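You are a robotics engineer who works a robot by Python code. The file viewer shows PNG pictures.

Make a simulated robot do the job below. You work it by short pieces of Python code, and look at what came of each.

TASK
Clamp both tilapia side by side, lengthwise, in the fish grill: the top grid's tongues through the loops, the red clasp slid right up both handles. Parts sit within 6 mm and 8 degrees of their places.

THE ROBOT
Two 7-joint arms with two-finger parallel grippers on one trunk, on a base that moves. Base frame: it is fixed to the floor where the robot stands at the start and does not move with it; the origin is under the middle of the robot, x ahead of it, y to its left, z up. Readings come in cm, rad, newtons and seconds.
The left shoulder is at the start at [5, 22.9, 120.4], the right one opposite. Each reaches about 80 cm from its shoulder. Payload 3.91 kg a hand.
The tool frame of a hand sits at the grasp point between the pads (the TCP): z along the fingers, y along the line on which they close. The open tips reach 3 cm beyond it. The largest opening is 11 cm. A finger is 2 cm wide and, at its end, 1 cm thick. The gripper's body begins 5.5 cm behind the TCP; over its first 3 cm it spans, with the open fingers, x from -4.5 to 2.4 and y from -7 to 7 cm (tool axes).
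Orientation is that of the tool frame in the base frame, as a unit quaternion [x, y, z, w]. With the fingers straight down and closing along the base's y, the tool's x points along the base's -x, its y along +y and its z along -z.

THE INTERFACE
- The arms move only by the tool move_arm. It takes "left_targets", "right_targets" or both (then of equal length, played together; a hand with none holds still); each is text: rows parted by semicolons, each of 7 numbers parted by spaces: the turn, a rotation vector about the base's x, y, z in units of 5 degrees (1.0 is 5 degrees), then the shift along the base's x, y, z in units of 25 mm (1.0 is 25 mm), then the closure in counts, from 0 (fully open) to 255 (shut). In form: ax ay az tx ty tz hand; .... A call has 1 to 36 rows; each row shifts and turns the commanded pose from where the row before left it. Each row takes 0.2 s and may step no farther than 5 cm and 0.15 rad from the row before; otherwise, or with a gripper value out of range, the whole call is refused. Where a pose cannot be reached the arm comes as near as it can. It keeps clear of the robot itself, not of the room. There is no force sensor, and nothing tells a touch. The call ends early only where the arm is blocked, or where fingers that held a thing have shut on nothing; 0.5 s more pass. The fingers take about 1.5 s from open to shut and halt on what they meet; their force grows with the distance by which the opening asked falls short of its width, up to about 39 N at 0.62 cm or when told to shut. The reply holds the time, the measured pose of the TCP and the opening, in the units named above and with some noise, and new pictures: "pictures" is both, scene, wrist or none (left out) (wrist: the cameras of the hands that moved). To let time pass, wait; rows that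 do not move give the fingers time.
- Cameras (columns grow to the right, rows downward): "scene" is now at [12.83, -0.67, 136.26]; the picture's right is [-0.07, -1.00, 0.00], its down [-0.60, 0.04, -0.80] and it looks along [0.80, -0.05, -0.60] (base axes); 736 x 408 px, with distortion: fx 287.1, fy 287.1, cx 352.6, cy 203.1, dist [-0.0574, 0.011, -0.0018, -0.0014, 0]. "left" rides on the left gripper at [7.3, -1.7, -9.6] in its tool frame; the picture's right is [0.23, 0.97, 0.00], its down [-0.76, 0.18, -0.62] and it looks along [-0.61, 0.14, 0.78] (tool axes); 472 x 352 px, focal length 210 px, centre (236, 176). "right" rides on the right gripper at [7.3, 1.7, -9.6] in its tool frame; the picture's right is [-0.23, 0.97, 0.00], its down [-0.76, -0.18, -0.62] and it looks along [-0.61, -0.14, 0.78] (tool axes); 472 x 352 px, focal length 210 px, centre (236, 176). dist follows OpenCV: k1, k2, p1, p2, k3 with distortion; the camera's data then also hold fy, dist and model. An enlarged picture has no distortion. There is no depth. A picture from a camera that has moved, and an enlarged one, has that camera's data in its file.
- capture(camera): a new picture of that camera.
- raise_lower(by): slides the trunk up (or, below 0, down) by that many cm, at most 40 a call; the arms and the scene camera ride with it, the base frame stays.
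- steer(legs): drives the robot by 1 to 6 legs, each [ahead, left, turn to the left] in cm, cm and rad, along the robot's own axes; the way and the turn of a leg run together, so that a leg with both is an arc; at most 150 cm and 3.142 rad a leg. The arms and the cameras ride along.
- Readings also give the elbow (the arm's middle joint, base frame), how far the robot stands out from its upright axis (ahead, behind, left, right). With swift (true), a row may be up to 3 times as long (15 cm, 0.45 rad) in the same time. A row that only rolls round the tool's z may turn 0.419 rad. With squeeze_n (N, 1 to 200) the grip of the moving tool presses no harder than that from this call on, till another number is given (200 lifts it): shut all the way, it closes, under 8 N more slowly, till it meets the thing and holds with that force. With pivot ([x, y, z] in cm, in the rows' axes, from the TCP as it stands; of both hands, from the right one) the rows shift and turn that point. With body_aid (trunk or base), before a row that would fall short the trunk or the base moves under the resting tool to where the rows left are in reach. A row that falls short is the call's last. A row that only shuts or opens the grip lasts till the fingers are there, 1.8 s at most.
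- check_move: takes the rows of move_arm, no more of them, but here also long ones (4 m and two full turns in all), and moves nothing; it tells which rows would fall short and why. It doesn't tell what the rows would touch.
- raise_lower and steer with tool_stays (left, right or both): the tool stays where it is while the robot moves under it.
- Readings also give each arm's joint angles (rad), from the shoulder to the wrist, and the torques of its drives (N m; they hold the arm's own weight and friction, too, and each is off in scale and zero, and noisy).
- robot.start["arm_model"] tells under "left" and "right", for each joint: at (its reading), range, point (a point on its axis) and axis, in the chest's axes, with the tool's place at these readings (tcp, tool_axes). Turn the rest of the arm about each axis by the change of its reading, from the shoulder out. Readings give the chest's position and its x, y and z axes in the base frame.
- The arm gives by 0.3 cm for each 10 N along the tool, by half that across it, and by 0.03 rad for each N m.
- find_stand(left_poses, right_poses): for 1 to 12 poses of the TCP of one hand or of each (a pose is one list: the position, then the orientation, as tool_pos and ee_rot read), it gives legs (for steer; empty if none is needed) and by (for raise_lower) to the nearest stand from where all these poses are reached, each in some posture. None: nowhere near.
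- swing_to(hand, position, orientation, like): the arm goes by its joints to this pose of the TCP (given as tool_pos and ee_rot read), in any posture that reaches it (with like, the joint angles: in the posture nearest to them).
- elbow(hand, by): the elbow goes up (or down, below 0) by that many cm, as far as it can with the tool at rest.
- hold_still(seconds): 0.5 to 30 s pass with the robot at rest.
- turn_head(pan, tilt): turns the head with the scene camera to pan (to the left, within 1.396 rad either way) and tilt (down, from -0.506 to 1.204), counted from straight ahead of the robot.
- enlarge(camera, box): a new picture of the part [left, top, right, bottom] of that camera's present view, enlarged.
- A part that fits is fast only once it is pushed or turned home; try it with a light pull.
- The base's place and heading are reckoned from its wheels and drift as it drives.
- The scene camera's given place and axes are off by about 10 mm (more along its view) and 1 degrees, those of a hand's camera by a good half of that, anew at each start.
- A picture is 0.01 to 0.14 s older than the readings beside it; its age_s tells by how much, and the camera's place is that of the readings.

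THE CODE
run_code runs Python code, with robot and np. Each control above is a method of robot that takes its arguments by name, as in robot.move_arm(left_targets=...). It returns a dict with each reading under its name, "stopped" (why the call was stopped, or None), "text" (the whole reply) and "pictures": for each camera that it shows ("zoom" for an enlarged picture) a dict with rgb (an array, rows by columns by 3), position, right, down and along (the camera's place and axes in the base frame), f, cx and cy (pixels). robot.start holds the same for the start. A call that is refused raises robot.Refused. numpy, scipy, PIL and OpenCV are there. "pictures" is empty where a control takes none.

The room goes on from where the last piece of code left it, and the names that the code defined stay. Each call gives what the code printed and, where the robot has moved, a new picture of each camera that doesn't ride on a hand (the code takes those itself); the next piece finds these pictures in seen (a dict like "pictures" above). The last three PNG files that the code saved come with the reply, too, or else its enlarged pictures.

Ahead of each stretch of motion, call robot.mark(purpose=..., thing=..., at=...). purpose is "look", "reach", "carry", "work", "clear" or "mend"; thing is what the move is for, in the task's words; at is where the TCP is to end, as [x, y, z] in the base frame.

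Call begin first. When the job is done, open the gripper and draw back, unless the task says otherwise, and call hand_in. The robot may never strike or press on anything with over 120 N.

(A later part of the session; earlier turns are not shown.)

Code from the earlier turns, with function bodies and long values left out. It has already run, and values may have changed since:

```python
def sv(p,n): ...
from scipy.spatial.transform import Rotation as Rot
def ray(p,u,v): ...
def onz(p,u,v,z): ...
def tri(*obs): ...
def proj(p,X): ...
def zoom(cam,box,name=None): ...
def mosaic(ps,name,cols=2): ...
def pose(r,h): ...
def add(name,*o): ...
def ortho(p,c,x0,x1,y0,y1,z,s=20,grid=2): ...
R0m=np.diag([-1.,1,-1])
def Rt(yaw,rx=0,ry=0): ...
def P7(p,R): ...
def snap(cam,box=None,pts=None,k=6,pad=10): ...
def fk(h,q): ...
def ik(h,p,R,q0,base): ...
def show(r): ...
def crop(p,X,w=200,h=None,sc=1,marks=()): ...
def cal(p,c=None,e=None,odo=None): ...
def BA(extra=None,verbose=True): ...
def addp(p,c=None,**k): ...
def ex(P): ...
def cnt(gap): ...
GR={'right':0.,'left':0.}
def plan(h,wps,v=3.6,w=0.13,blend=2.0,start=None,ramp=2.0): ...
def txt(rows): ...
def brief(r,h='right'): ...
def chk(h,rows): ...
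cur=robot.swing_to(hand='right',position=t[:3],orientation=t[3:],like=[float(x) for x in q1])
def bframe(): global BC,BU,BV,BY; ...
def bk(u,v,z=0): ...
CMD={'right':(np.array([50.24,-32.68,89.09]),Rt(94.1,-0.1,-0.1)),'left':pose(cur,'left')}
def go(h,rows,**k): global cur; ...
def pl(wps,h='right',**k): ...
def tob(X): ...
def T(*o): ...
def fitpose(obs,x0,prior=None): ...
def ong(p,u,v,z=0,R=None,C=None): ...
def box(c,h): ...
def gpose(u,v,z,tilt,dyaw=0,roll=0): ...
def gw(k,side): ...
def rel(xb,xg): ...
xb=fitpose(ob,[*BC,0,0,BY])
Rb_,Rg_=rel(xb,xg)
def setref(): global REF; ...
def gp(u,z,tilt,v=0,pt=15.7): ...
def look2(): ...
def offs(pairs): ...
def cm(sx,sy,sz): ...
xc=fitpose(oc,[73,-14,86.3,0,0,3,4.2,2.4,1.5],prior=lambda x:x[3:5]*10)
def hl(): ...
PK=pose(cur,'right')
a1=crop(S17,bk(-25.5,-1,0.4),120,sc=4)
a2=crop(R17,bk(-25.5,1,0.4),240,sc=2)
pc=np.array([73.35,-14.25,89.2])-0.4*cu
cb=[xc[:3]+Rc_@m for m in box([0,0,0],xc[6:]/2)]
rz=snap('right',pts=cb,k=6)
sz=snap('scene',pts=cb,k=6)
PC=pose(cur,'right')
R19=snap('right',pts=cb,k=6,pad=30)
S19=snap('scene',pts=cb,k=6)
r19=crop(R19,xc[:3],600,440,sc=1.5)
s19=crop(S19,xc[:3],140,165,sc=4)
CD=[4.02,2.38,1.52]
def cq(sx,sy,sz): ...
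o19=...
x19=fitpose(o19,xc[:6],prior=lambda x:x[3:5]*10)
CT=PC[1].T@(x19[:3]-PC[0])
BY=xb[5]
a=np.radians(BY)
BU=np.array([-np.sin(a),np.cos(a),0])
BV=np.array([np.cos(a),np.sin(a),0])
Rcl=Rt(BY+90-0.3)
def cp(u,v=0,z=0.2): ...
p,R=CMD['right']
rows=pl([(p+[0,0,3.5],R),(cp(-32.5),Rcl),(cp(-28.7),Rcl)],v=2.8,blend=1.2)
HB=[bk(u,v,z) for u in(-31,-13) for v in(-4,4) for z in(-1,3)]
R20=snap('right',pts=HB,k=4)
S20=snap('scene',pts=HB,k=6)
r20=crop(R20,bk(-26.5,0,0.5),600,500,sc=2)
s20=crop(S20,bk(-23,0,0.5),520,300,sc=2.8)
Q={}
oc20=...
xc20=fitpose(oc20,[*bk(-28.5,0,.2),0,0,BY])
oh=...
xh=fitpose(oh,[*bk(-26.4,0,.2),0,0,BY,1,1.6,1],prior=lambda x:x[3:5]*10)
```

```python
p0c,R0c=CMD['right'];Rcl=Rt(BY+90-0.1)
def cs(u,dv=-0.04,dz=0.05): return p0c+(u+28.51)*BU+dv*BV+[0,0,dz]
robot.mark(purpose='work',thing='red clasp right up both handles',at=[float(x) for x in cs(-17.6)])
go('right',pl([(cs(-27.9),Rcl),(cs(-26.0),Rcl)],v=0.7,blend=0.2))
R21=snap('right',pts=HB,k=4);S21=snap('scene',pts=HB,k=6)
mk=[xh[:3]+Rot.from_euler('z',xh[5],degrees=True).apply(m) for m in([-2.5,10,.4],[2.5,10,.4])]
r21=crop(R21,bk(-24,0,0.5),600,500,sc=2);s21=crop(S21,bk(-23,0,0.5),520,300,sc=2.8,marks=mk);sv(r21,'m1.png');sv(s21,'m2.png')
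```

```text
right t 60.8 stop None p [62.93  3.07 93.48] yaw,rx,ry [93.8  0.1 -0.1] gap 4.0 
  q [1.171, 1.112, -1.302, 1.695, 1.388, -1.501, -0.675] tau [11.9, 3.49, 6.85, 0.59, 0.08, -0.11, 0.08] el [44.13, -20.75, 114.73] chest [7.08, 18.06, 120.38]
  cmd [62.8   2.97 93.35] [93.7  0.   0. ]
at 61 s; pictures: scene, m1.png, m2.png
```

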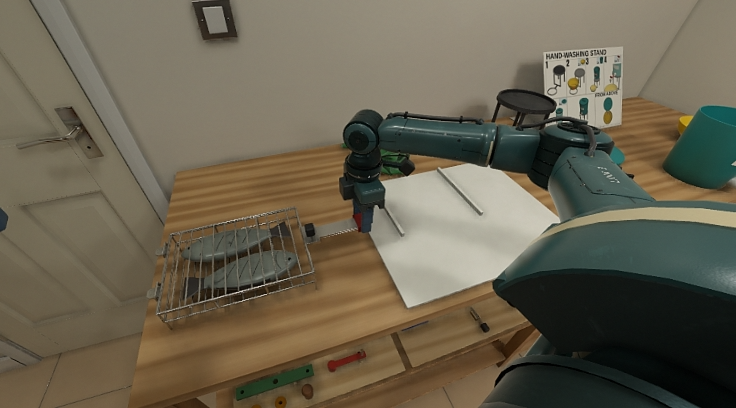

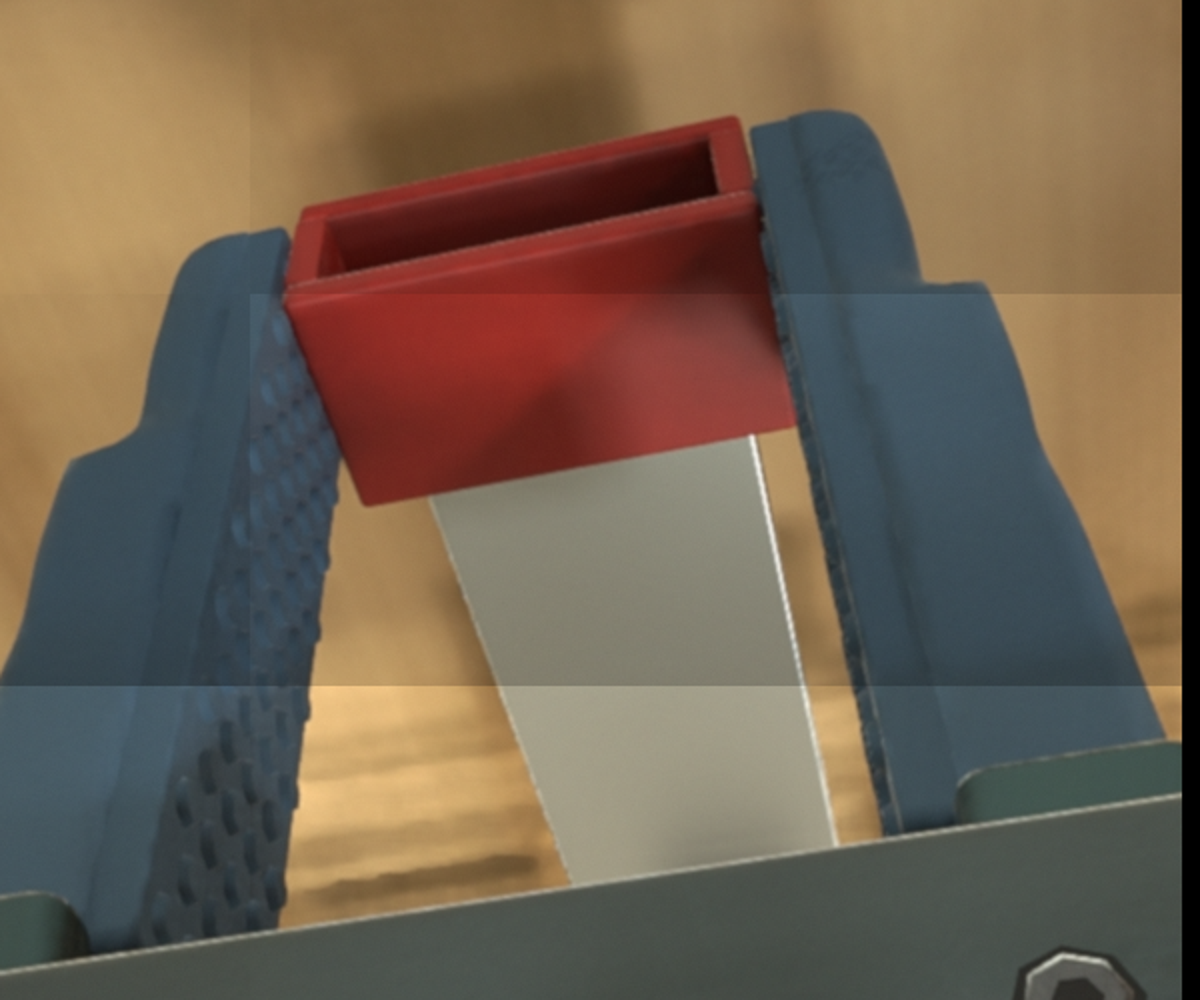

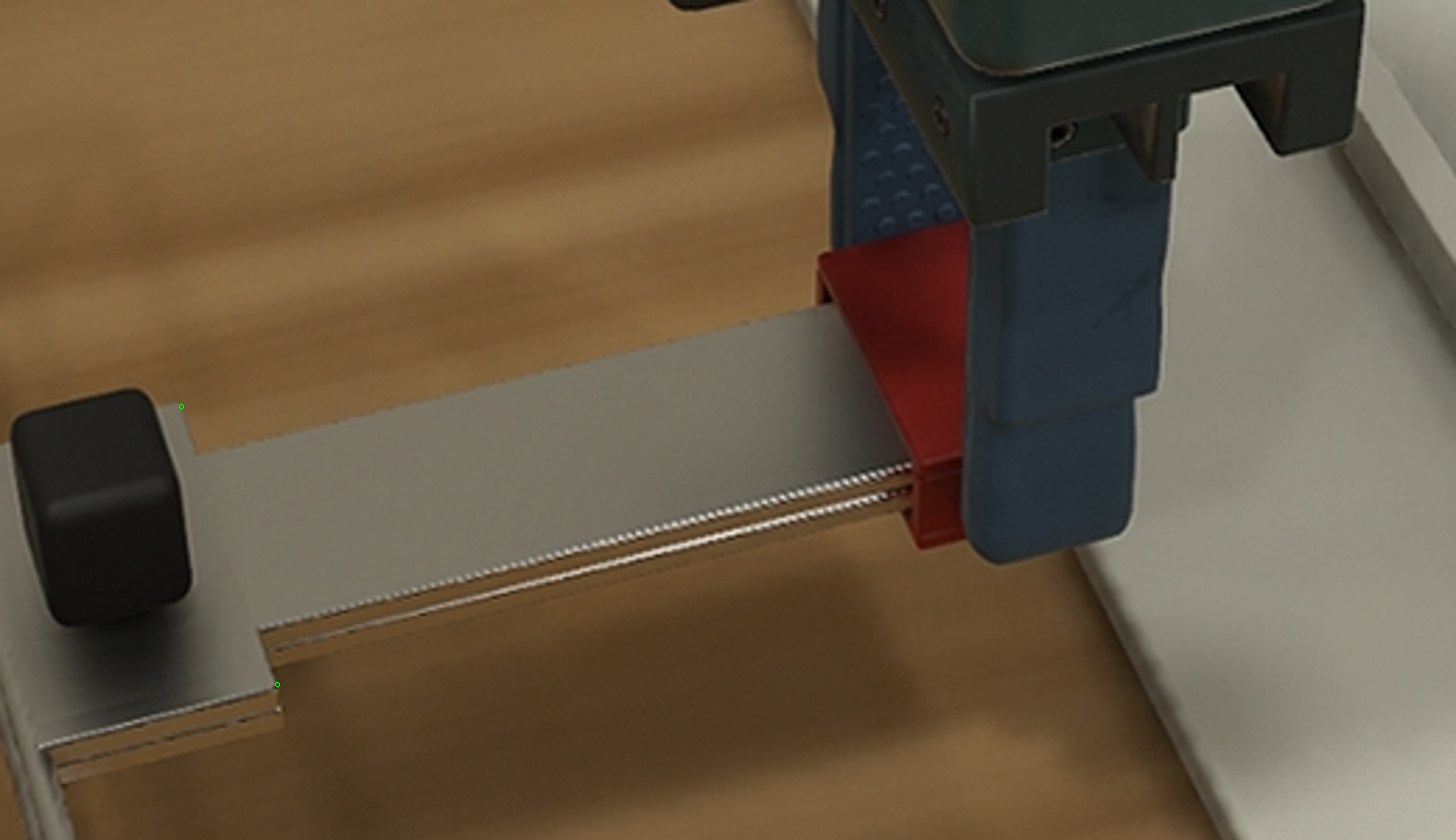

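```python
go('right',pl([(cs(-17.55,-0.06,0.04),Rcl)],v=1.0,ramp=3))
R22=snap('right',pts=HB,k=4);S22=snap('scene',pts=HB,k=6);L22=snap('left',pts=[bk(u,v,z) for u in(-20,-11) for v in(-4,4) for z in(-1,3)],k=6)
r22=crop(R22,bk(-18,0,0.5),600,500,sc=1.6);s22=crop(S22,bk(-21,0,0.5),520,300,sc=2.8,marks=mk);l22=crop(L22,bk(-16,0,0.5),320,400,sc=2);mosaic([r22,l22],'m1.png');sv(s22,'m2.png')
```

```text
right t 63.5 stop None p [62.34 11.59 93.58] yaw,rx,ry [93.8 -0.1 -0.1] gap 4.0 
  q [1.197, 0.892, -1.304, 1.646, 1.339, -1.559, -0.518] tau [13.58, 1.94, 6.75, 1.53, 0.23, 0.09, 0.1] el [47.26, -14.76, 113.42] chest [7.09, 18.06, 120.38]
  cmd [62.23 11.4  93.34] [93.7  0.   0. ]
at 64 s; pictures: scene, m1.png, m2.png
```

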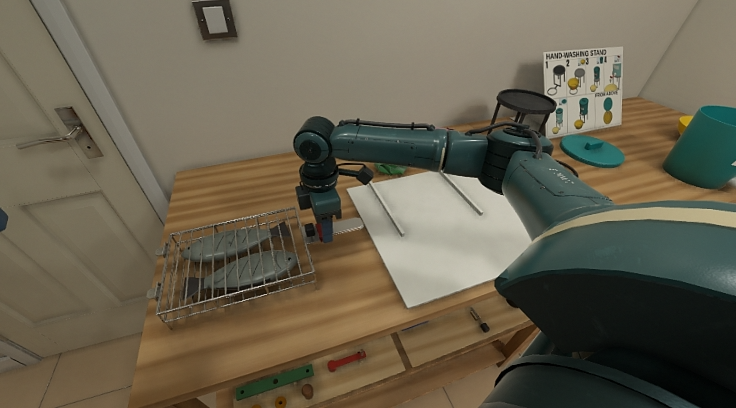

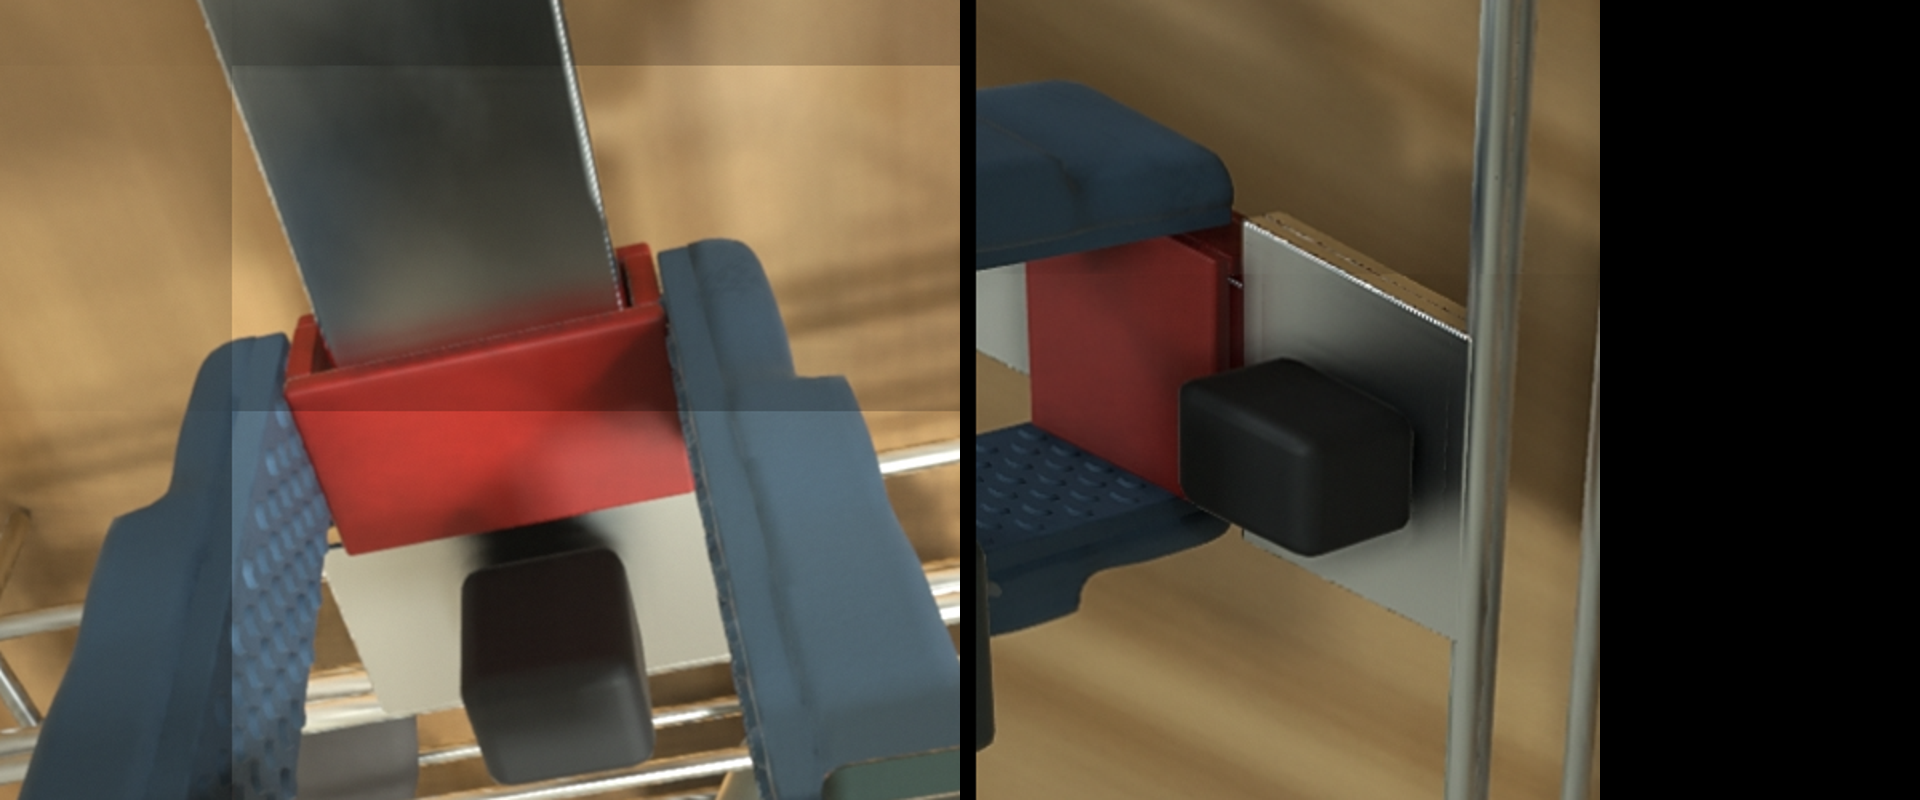

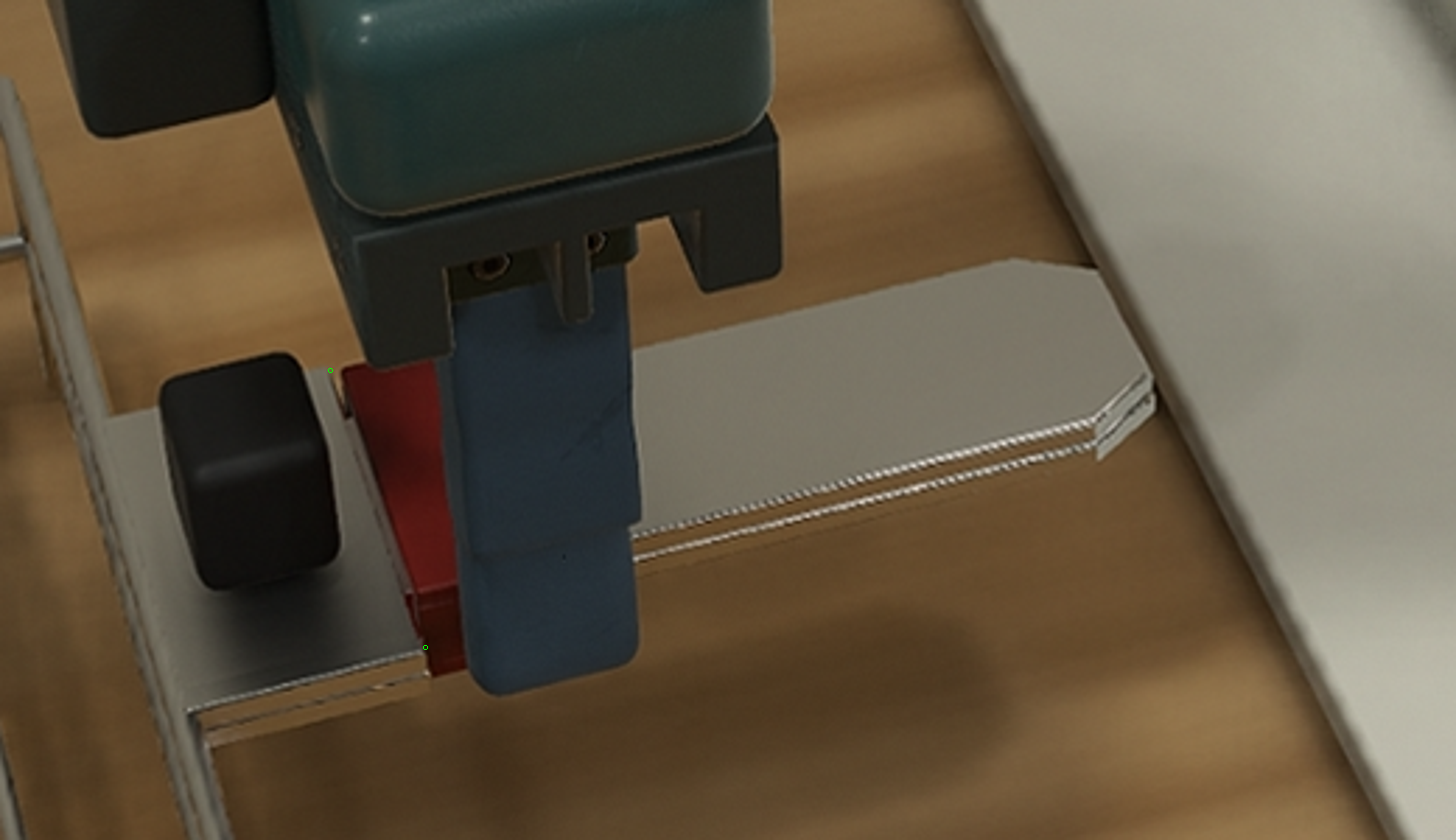

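```python
go('right',pl([(cs(-17.15,-0.06,0.02),Rcl)],v=0.4))
def lookc():
    Rx=snap('right',pts=HB,k=4);Sx=snap('scene',pts=HB,k=6);Lx=snap('left',pts=[bk(u,v,z) for u in(-20,-11) for v in(-4,4) for z in(-1,3)],k=6)
    r=crop(Rx,bk(-18,0,0.5),600,500,sc=1.6);s_=crop(Sx,bk(-21,0,0.5),520,300,sc=2.8,marks=mk);l=crop(Lx,bk(-16,0,0.5),320,400,sc=2);mosaic([r,l],'m1.png');sv(s_,'m2.png');return r,s_,l
r23,s23,l23=lookc()
```

```text
right t 64.4 stop None p [62.32 11.76 93.45] yaw,rx,ry [93.6 -0.2 -0.1] gap 4.0 
  q [1.199, 0.885, -1.306, 1.642, 1.335, -1.564, -0.513] tau [13.43, 0.21, 7.24, 1.55, 0.52, 0.71, 0.09] el [47.61, -14.71, 113.0] chest [7.08, 18.02, 120.38]
  cmd [62.2  11.8  93.32] [93.7  0.   0. ]
at 64 s; pictures: scene, m1.png, m2.png
```

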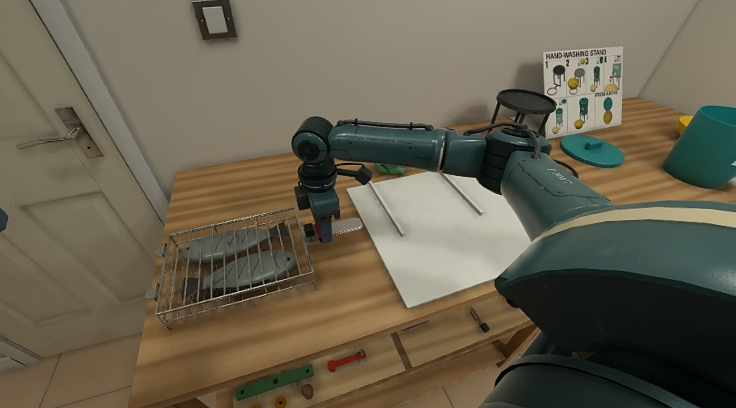

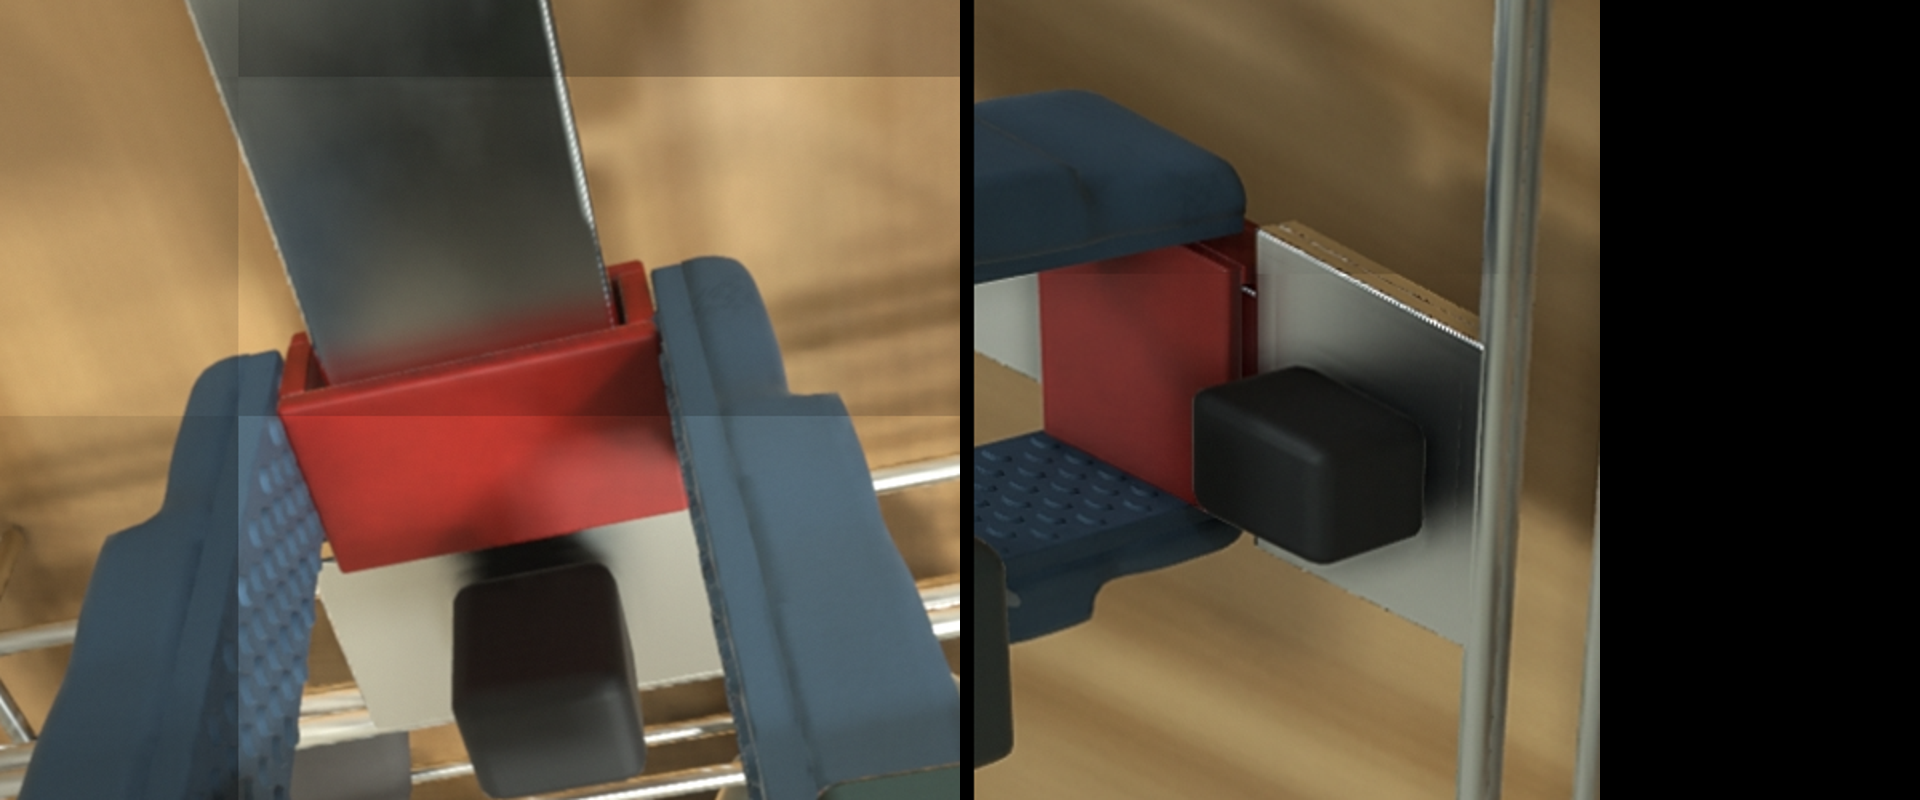

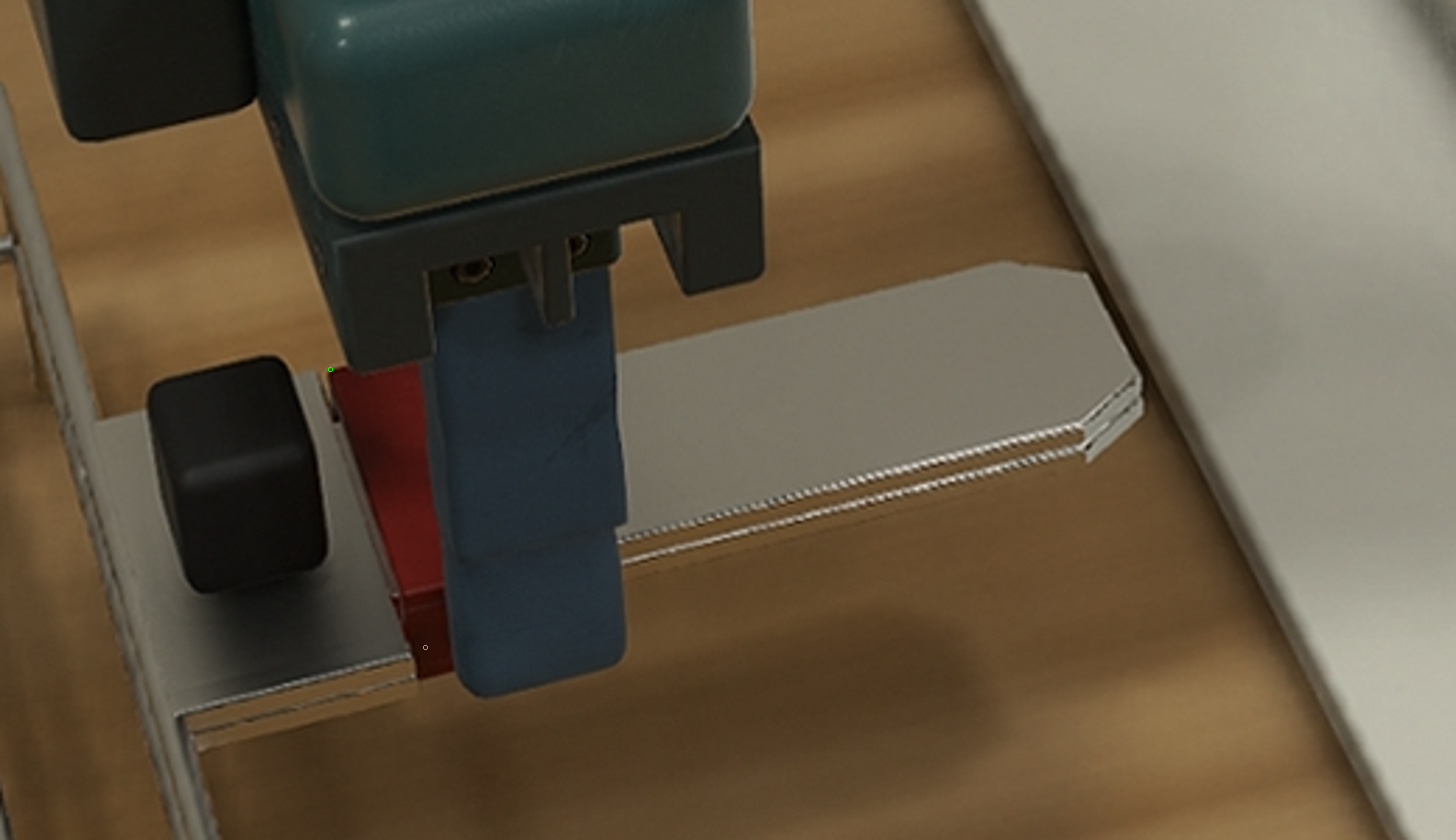

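```python
for n,o in dict(cN=[(s23,397,597),(l23,1231-960,270)],cF=[(s23,329,371),(r23,340,574)],shN=[(s23,412,653),(l23,1259-960,230)],shF=[(s23,316,370),(r23,319,563)]).items():
    X,e=T(*o);print(n,tob(X),e)
Lz=snap('left',pts=[bk(-16.3,v,0.5) for v in(-3,3)],k=6);Sz=snap('scene',pts=[bk(-16.3,v,0.5) for v in(-3,3)],k=6);Rz=snap('right',pts=[bk(-16.3,v,0.5) for v in(-3,3)],k=6)
mosaic([crop(Lz,bk(-16.4,-1.6,0.5),100,sc=6),crop(Sz,bk(-16.4,0,0.5),130,sc=4.6),crop(Rz,bk(-16.4,2,0.5),120,sc=5)],'m1.png',3)
```

```text
cN [-16.19  -2.09   1.1 ] [0.02, 0.02]
cF [-16.32   2.09   0.94] [0.0, 0.0]
shN [-16.21  -2.58   0.58] [0.0, 0.0]
shF [-16.22   2.43   0.61] [0.05, 0.05]
at 64 s; pictures: m1.png
```

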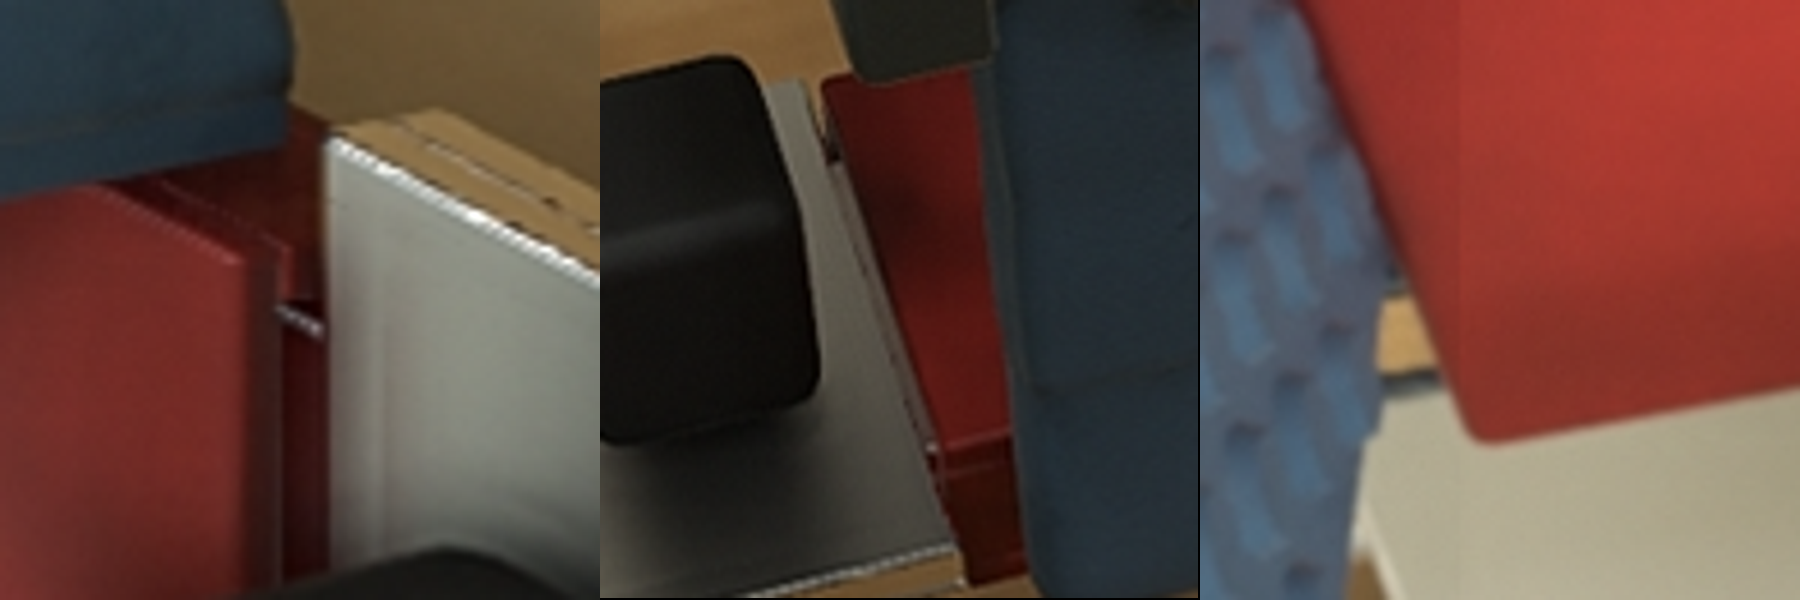

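```python
robot.mark(purpose='work',thing='red clasp, light pull to check it',at=[float(x) for x in cs(-17.75)])
go('right',pl([(cs(-17.75,-0.06,0.0),Rcl)],v=0.5))
r24,s24,l24=lookc()
```

```text
right t 65.2 stop None p [62.42 11.38 93.37] yaw,rx,ry [93.8  0.2  0. ] gap 4.0 
  q [1.194, 0.897, -1.302, 1.648, 1.339, -1.555, -0.522] tau [12.59, 3.11, 6.92, 0.57, 0.16, 0.02, 0.0] el [47.62, -14.88, 113.03] chest [7.08, 18.06, 120.38]
  cmd [62.24 11.2  93.3 ] [93.7  0.   0. ]
at 65 s; pictures: scene, m1.png, m2.png
```

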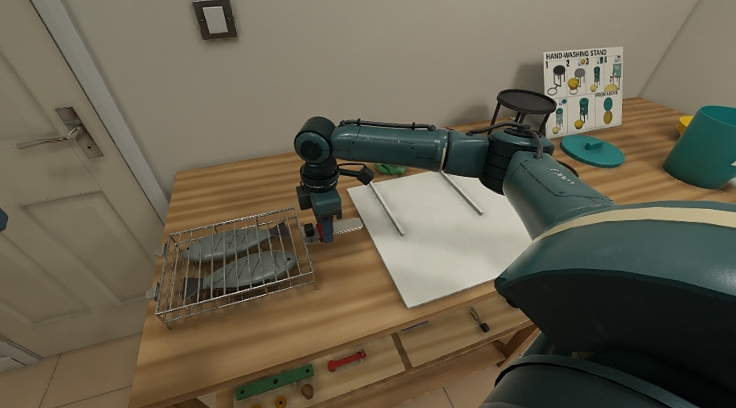

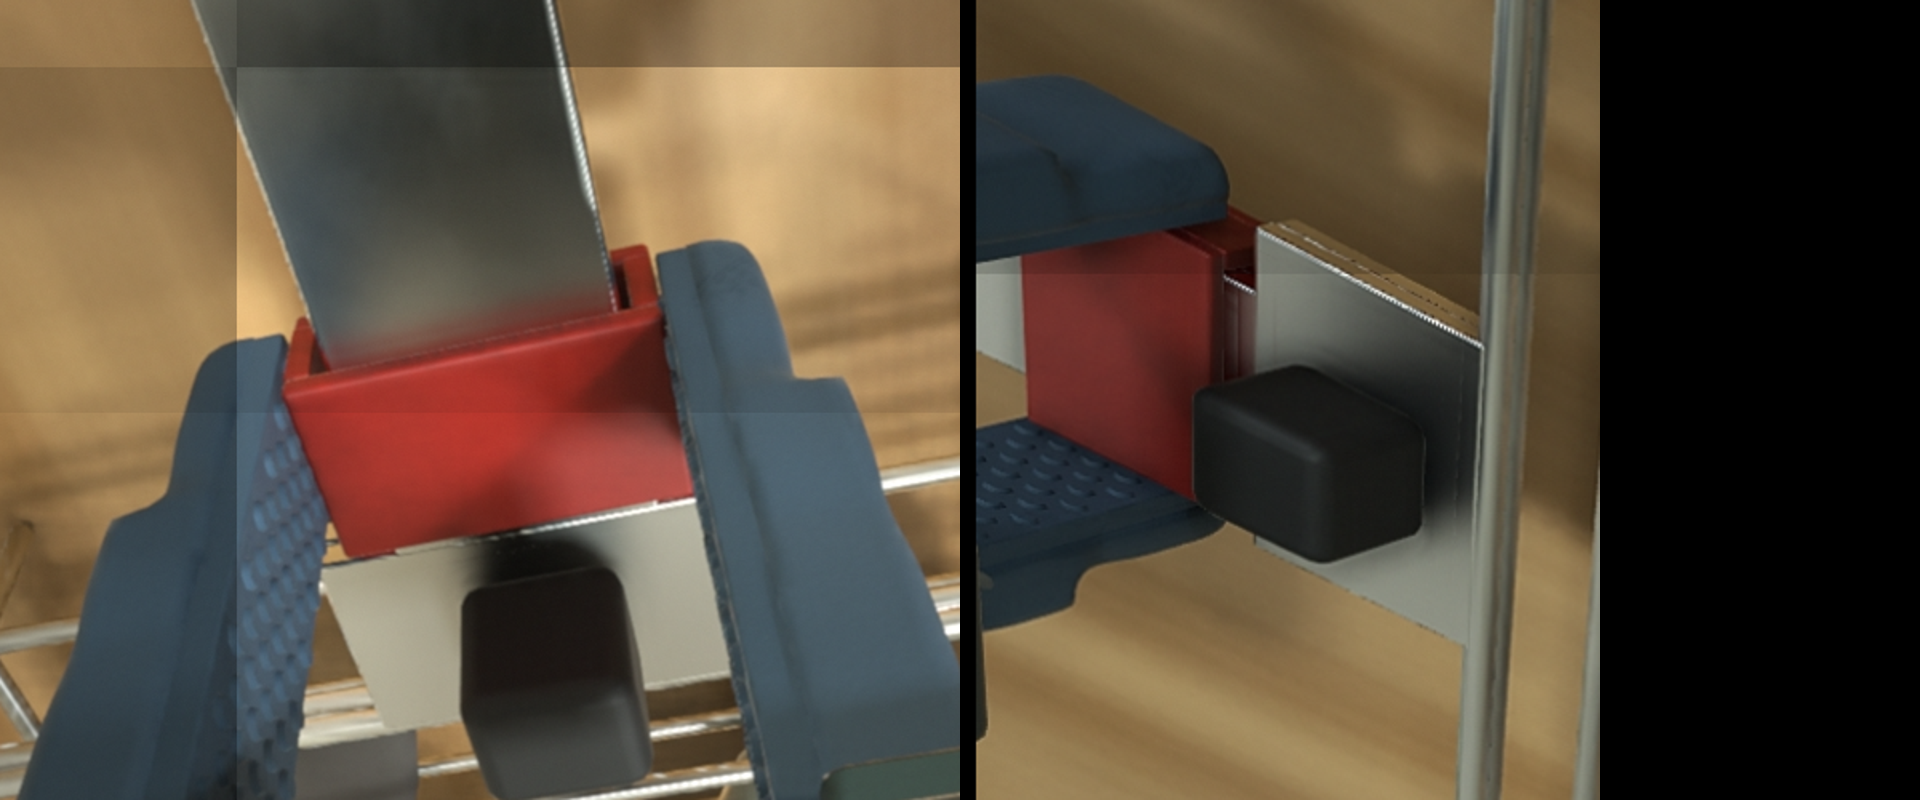

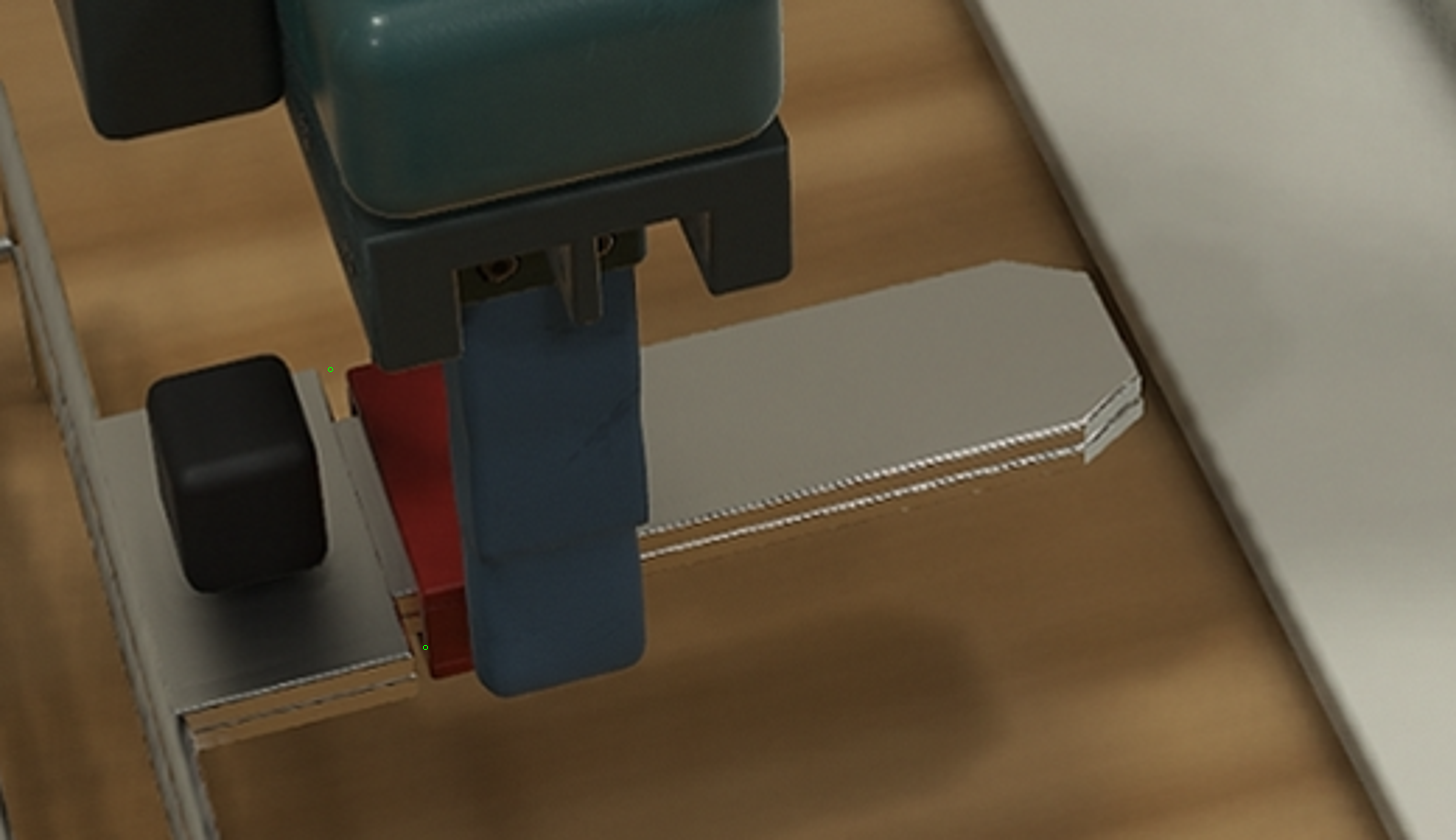

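```python
CMD['left']=pose(cur,'left')
RL=(Rot.from_euler('z',BY,degrees=True)*Rot.from_euler('y',-10,degrees=True)).as_matrix()@R0m
def lp(u,z): return bk(u,0,z)-2.0*RL[:,2]   # point 1 cm above the tips at (u,0,z)
robot.mark(purpose='reach',thing="fish grill's hinge end, to steady it",at=[float(x) for x in lp(14.85,0)])
rows=pl([(lp(15.9,6),RL,255),(lp(15.6,0),RL,255)],h='left',blend=2)
c=robot.check_move(left_targets=txt(rows))['text'];print(c)
if 'every row' in c:
    go('left',rows)
    EB=[bk(u,v,z) for u in(8,19) for v in(-11,11) for z in(-2,4)]
    S25=snap('scene',pts=EB);L25=snap('left',[0,0,472,260],k=3)
    s25=crop(S25,bk(14,0,1),420,560,sc=1.6);sv(s25,'m1.png');sv(L25,'m2.png');brief(cur,'right')
```

```text
every row is in reach
left t 68.2 stop None p [59.67 44.95 92.68] yaw,rx,ry [  3.9   0.6 -10.1] gap 0.02 
  q [1.456, 0.199, -1.686, 1.075, -1.702, 1.246, -2.557] tau [15.63, -0.46, 6.37, 0.01, -0.23, -0.12, 0.1] el [29.28, 56.79, 116.81] chest [7.08, 18.07, 120.43]
  cmd [59.78 44.93 92.71] [  3.7   0.7 -10. ]
right t 68.2 stop None p [62.43 11.36 93.36] yaw,rx,ry [93.8  0.2  0. ] gap 4.0 
  q [1.192, 0.897, -1.302, 1.648, 1.337, -1.555, -0.522] tau [12.87, 2.76, 6.77, 0.9, 0.09, -0.06, 0.04] el [47.48, -14.71, 113.29] chest [7.08, 18.07, 120.43]
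at 68 s; pictures: scene, m1.png, m2.png
```

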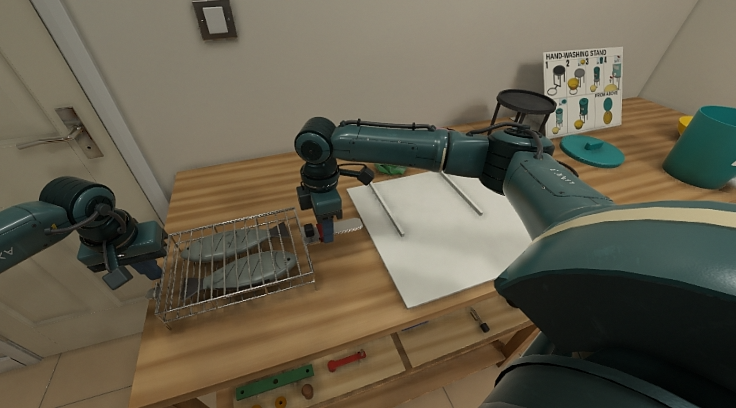

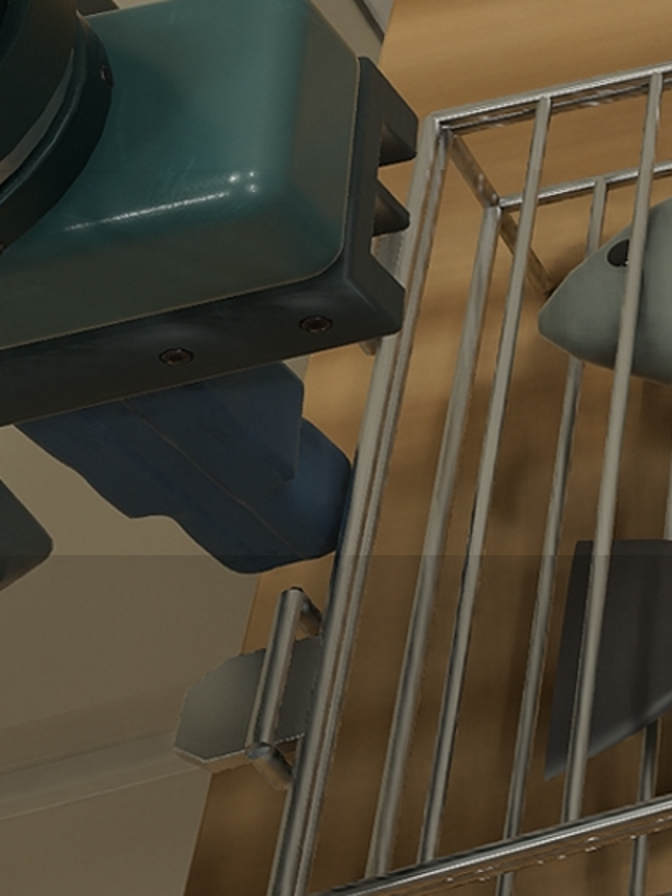

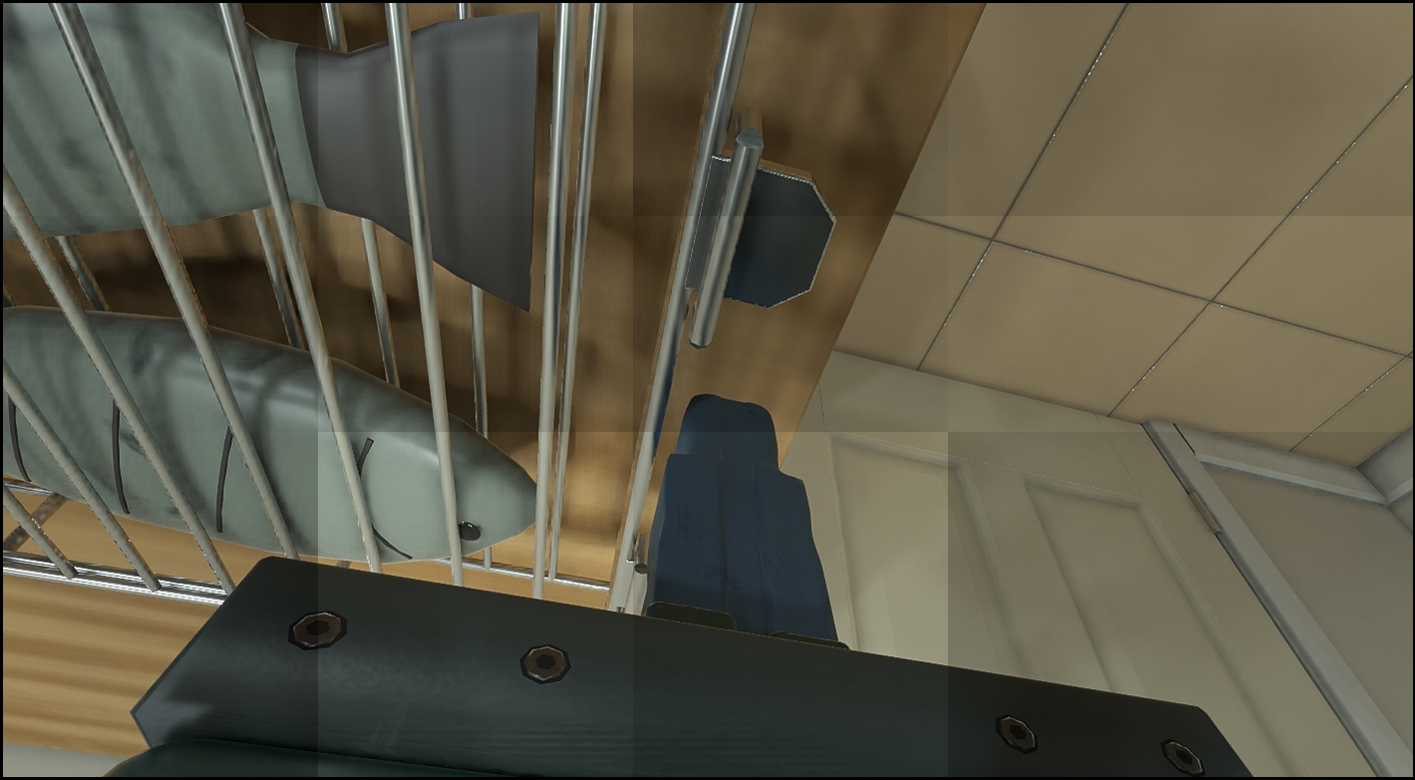

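```python
def go2(lw,rw,n):
    global cur
    out={}
    for h,w in(('left',lw),('right',rw)):
        p,R=CMD[h];d=(np.array(w[0])-p)/2.5/n;rv=np.degrees(Rot.from_matrix(w[1]@R.T).as_rotvec())/5/n
        out[h]=[np.r_[rv,d,GR[h]] for _ in range(n)];CMD[h]=(np.array(w[0]),w[1])
    cur=robot.move_arm(left_targets=txt(out['left']),right_targets=txt(out['right']));brief(cur,'left');brief(cur,'right')
robot.mark(purpose='work',thing='red clasp pressed home, the grill steadied',at=[float(x) for x in cs(-16.7)])
go2((lp(14.9,0),RL),(cs(-16.7,-0.08,0.0),Rcl),5)
def lookd():
    Rx=snap('right',pts=HB,k=4);Sx=snap('scene',pts=HB,k=6);Lx=snap('left',[150,0,330,260],k=3)
    r=crop(Rx,bk(-18,0,0.5),600,500,sc=1.6);s_=crop(Sx,bk(-21,0,0.5),520,300,sc=2.8,marks=mk);mosaic([r,Lx],'m1.png');sv(s_,'m2.png');return r,s_
r26,s26=lookd()
```

```text
left t 69.5 stop None p [59.8  44.36 92.74] yaw,rx,ry [  3.9   0.9 -10.1] gap 0.02 
  q [1.456, 0.187, -1.689, 1.072, -1.707, 1.251, -2.545] tau [14.91, -4.26, 6.95, 1.59, 0.54, -0.78, 0.0] el [29.49, 56.37, 116.53] chest [7.06, 18.03, 120.43]
right t 69.5 stop None p [62.36 11.76 93.57] yaw,rx,ry [93.7 -0.6  0.1] gap 4.0 
  q [1.199, 0.874, -1.306, 1.637, 1.33, -1.573, -0.51] tau [14.09, -3.06, 7.79, 2.19, 1.08, 1.77, 0.14] el [47.52, -14.11, 113.06] chest [7.06, 18.03, 120.43]
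at 70 s; pictures: scene, m1.png, m2.png
```

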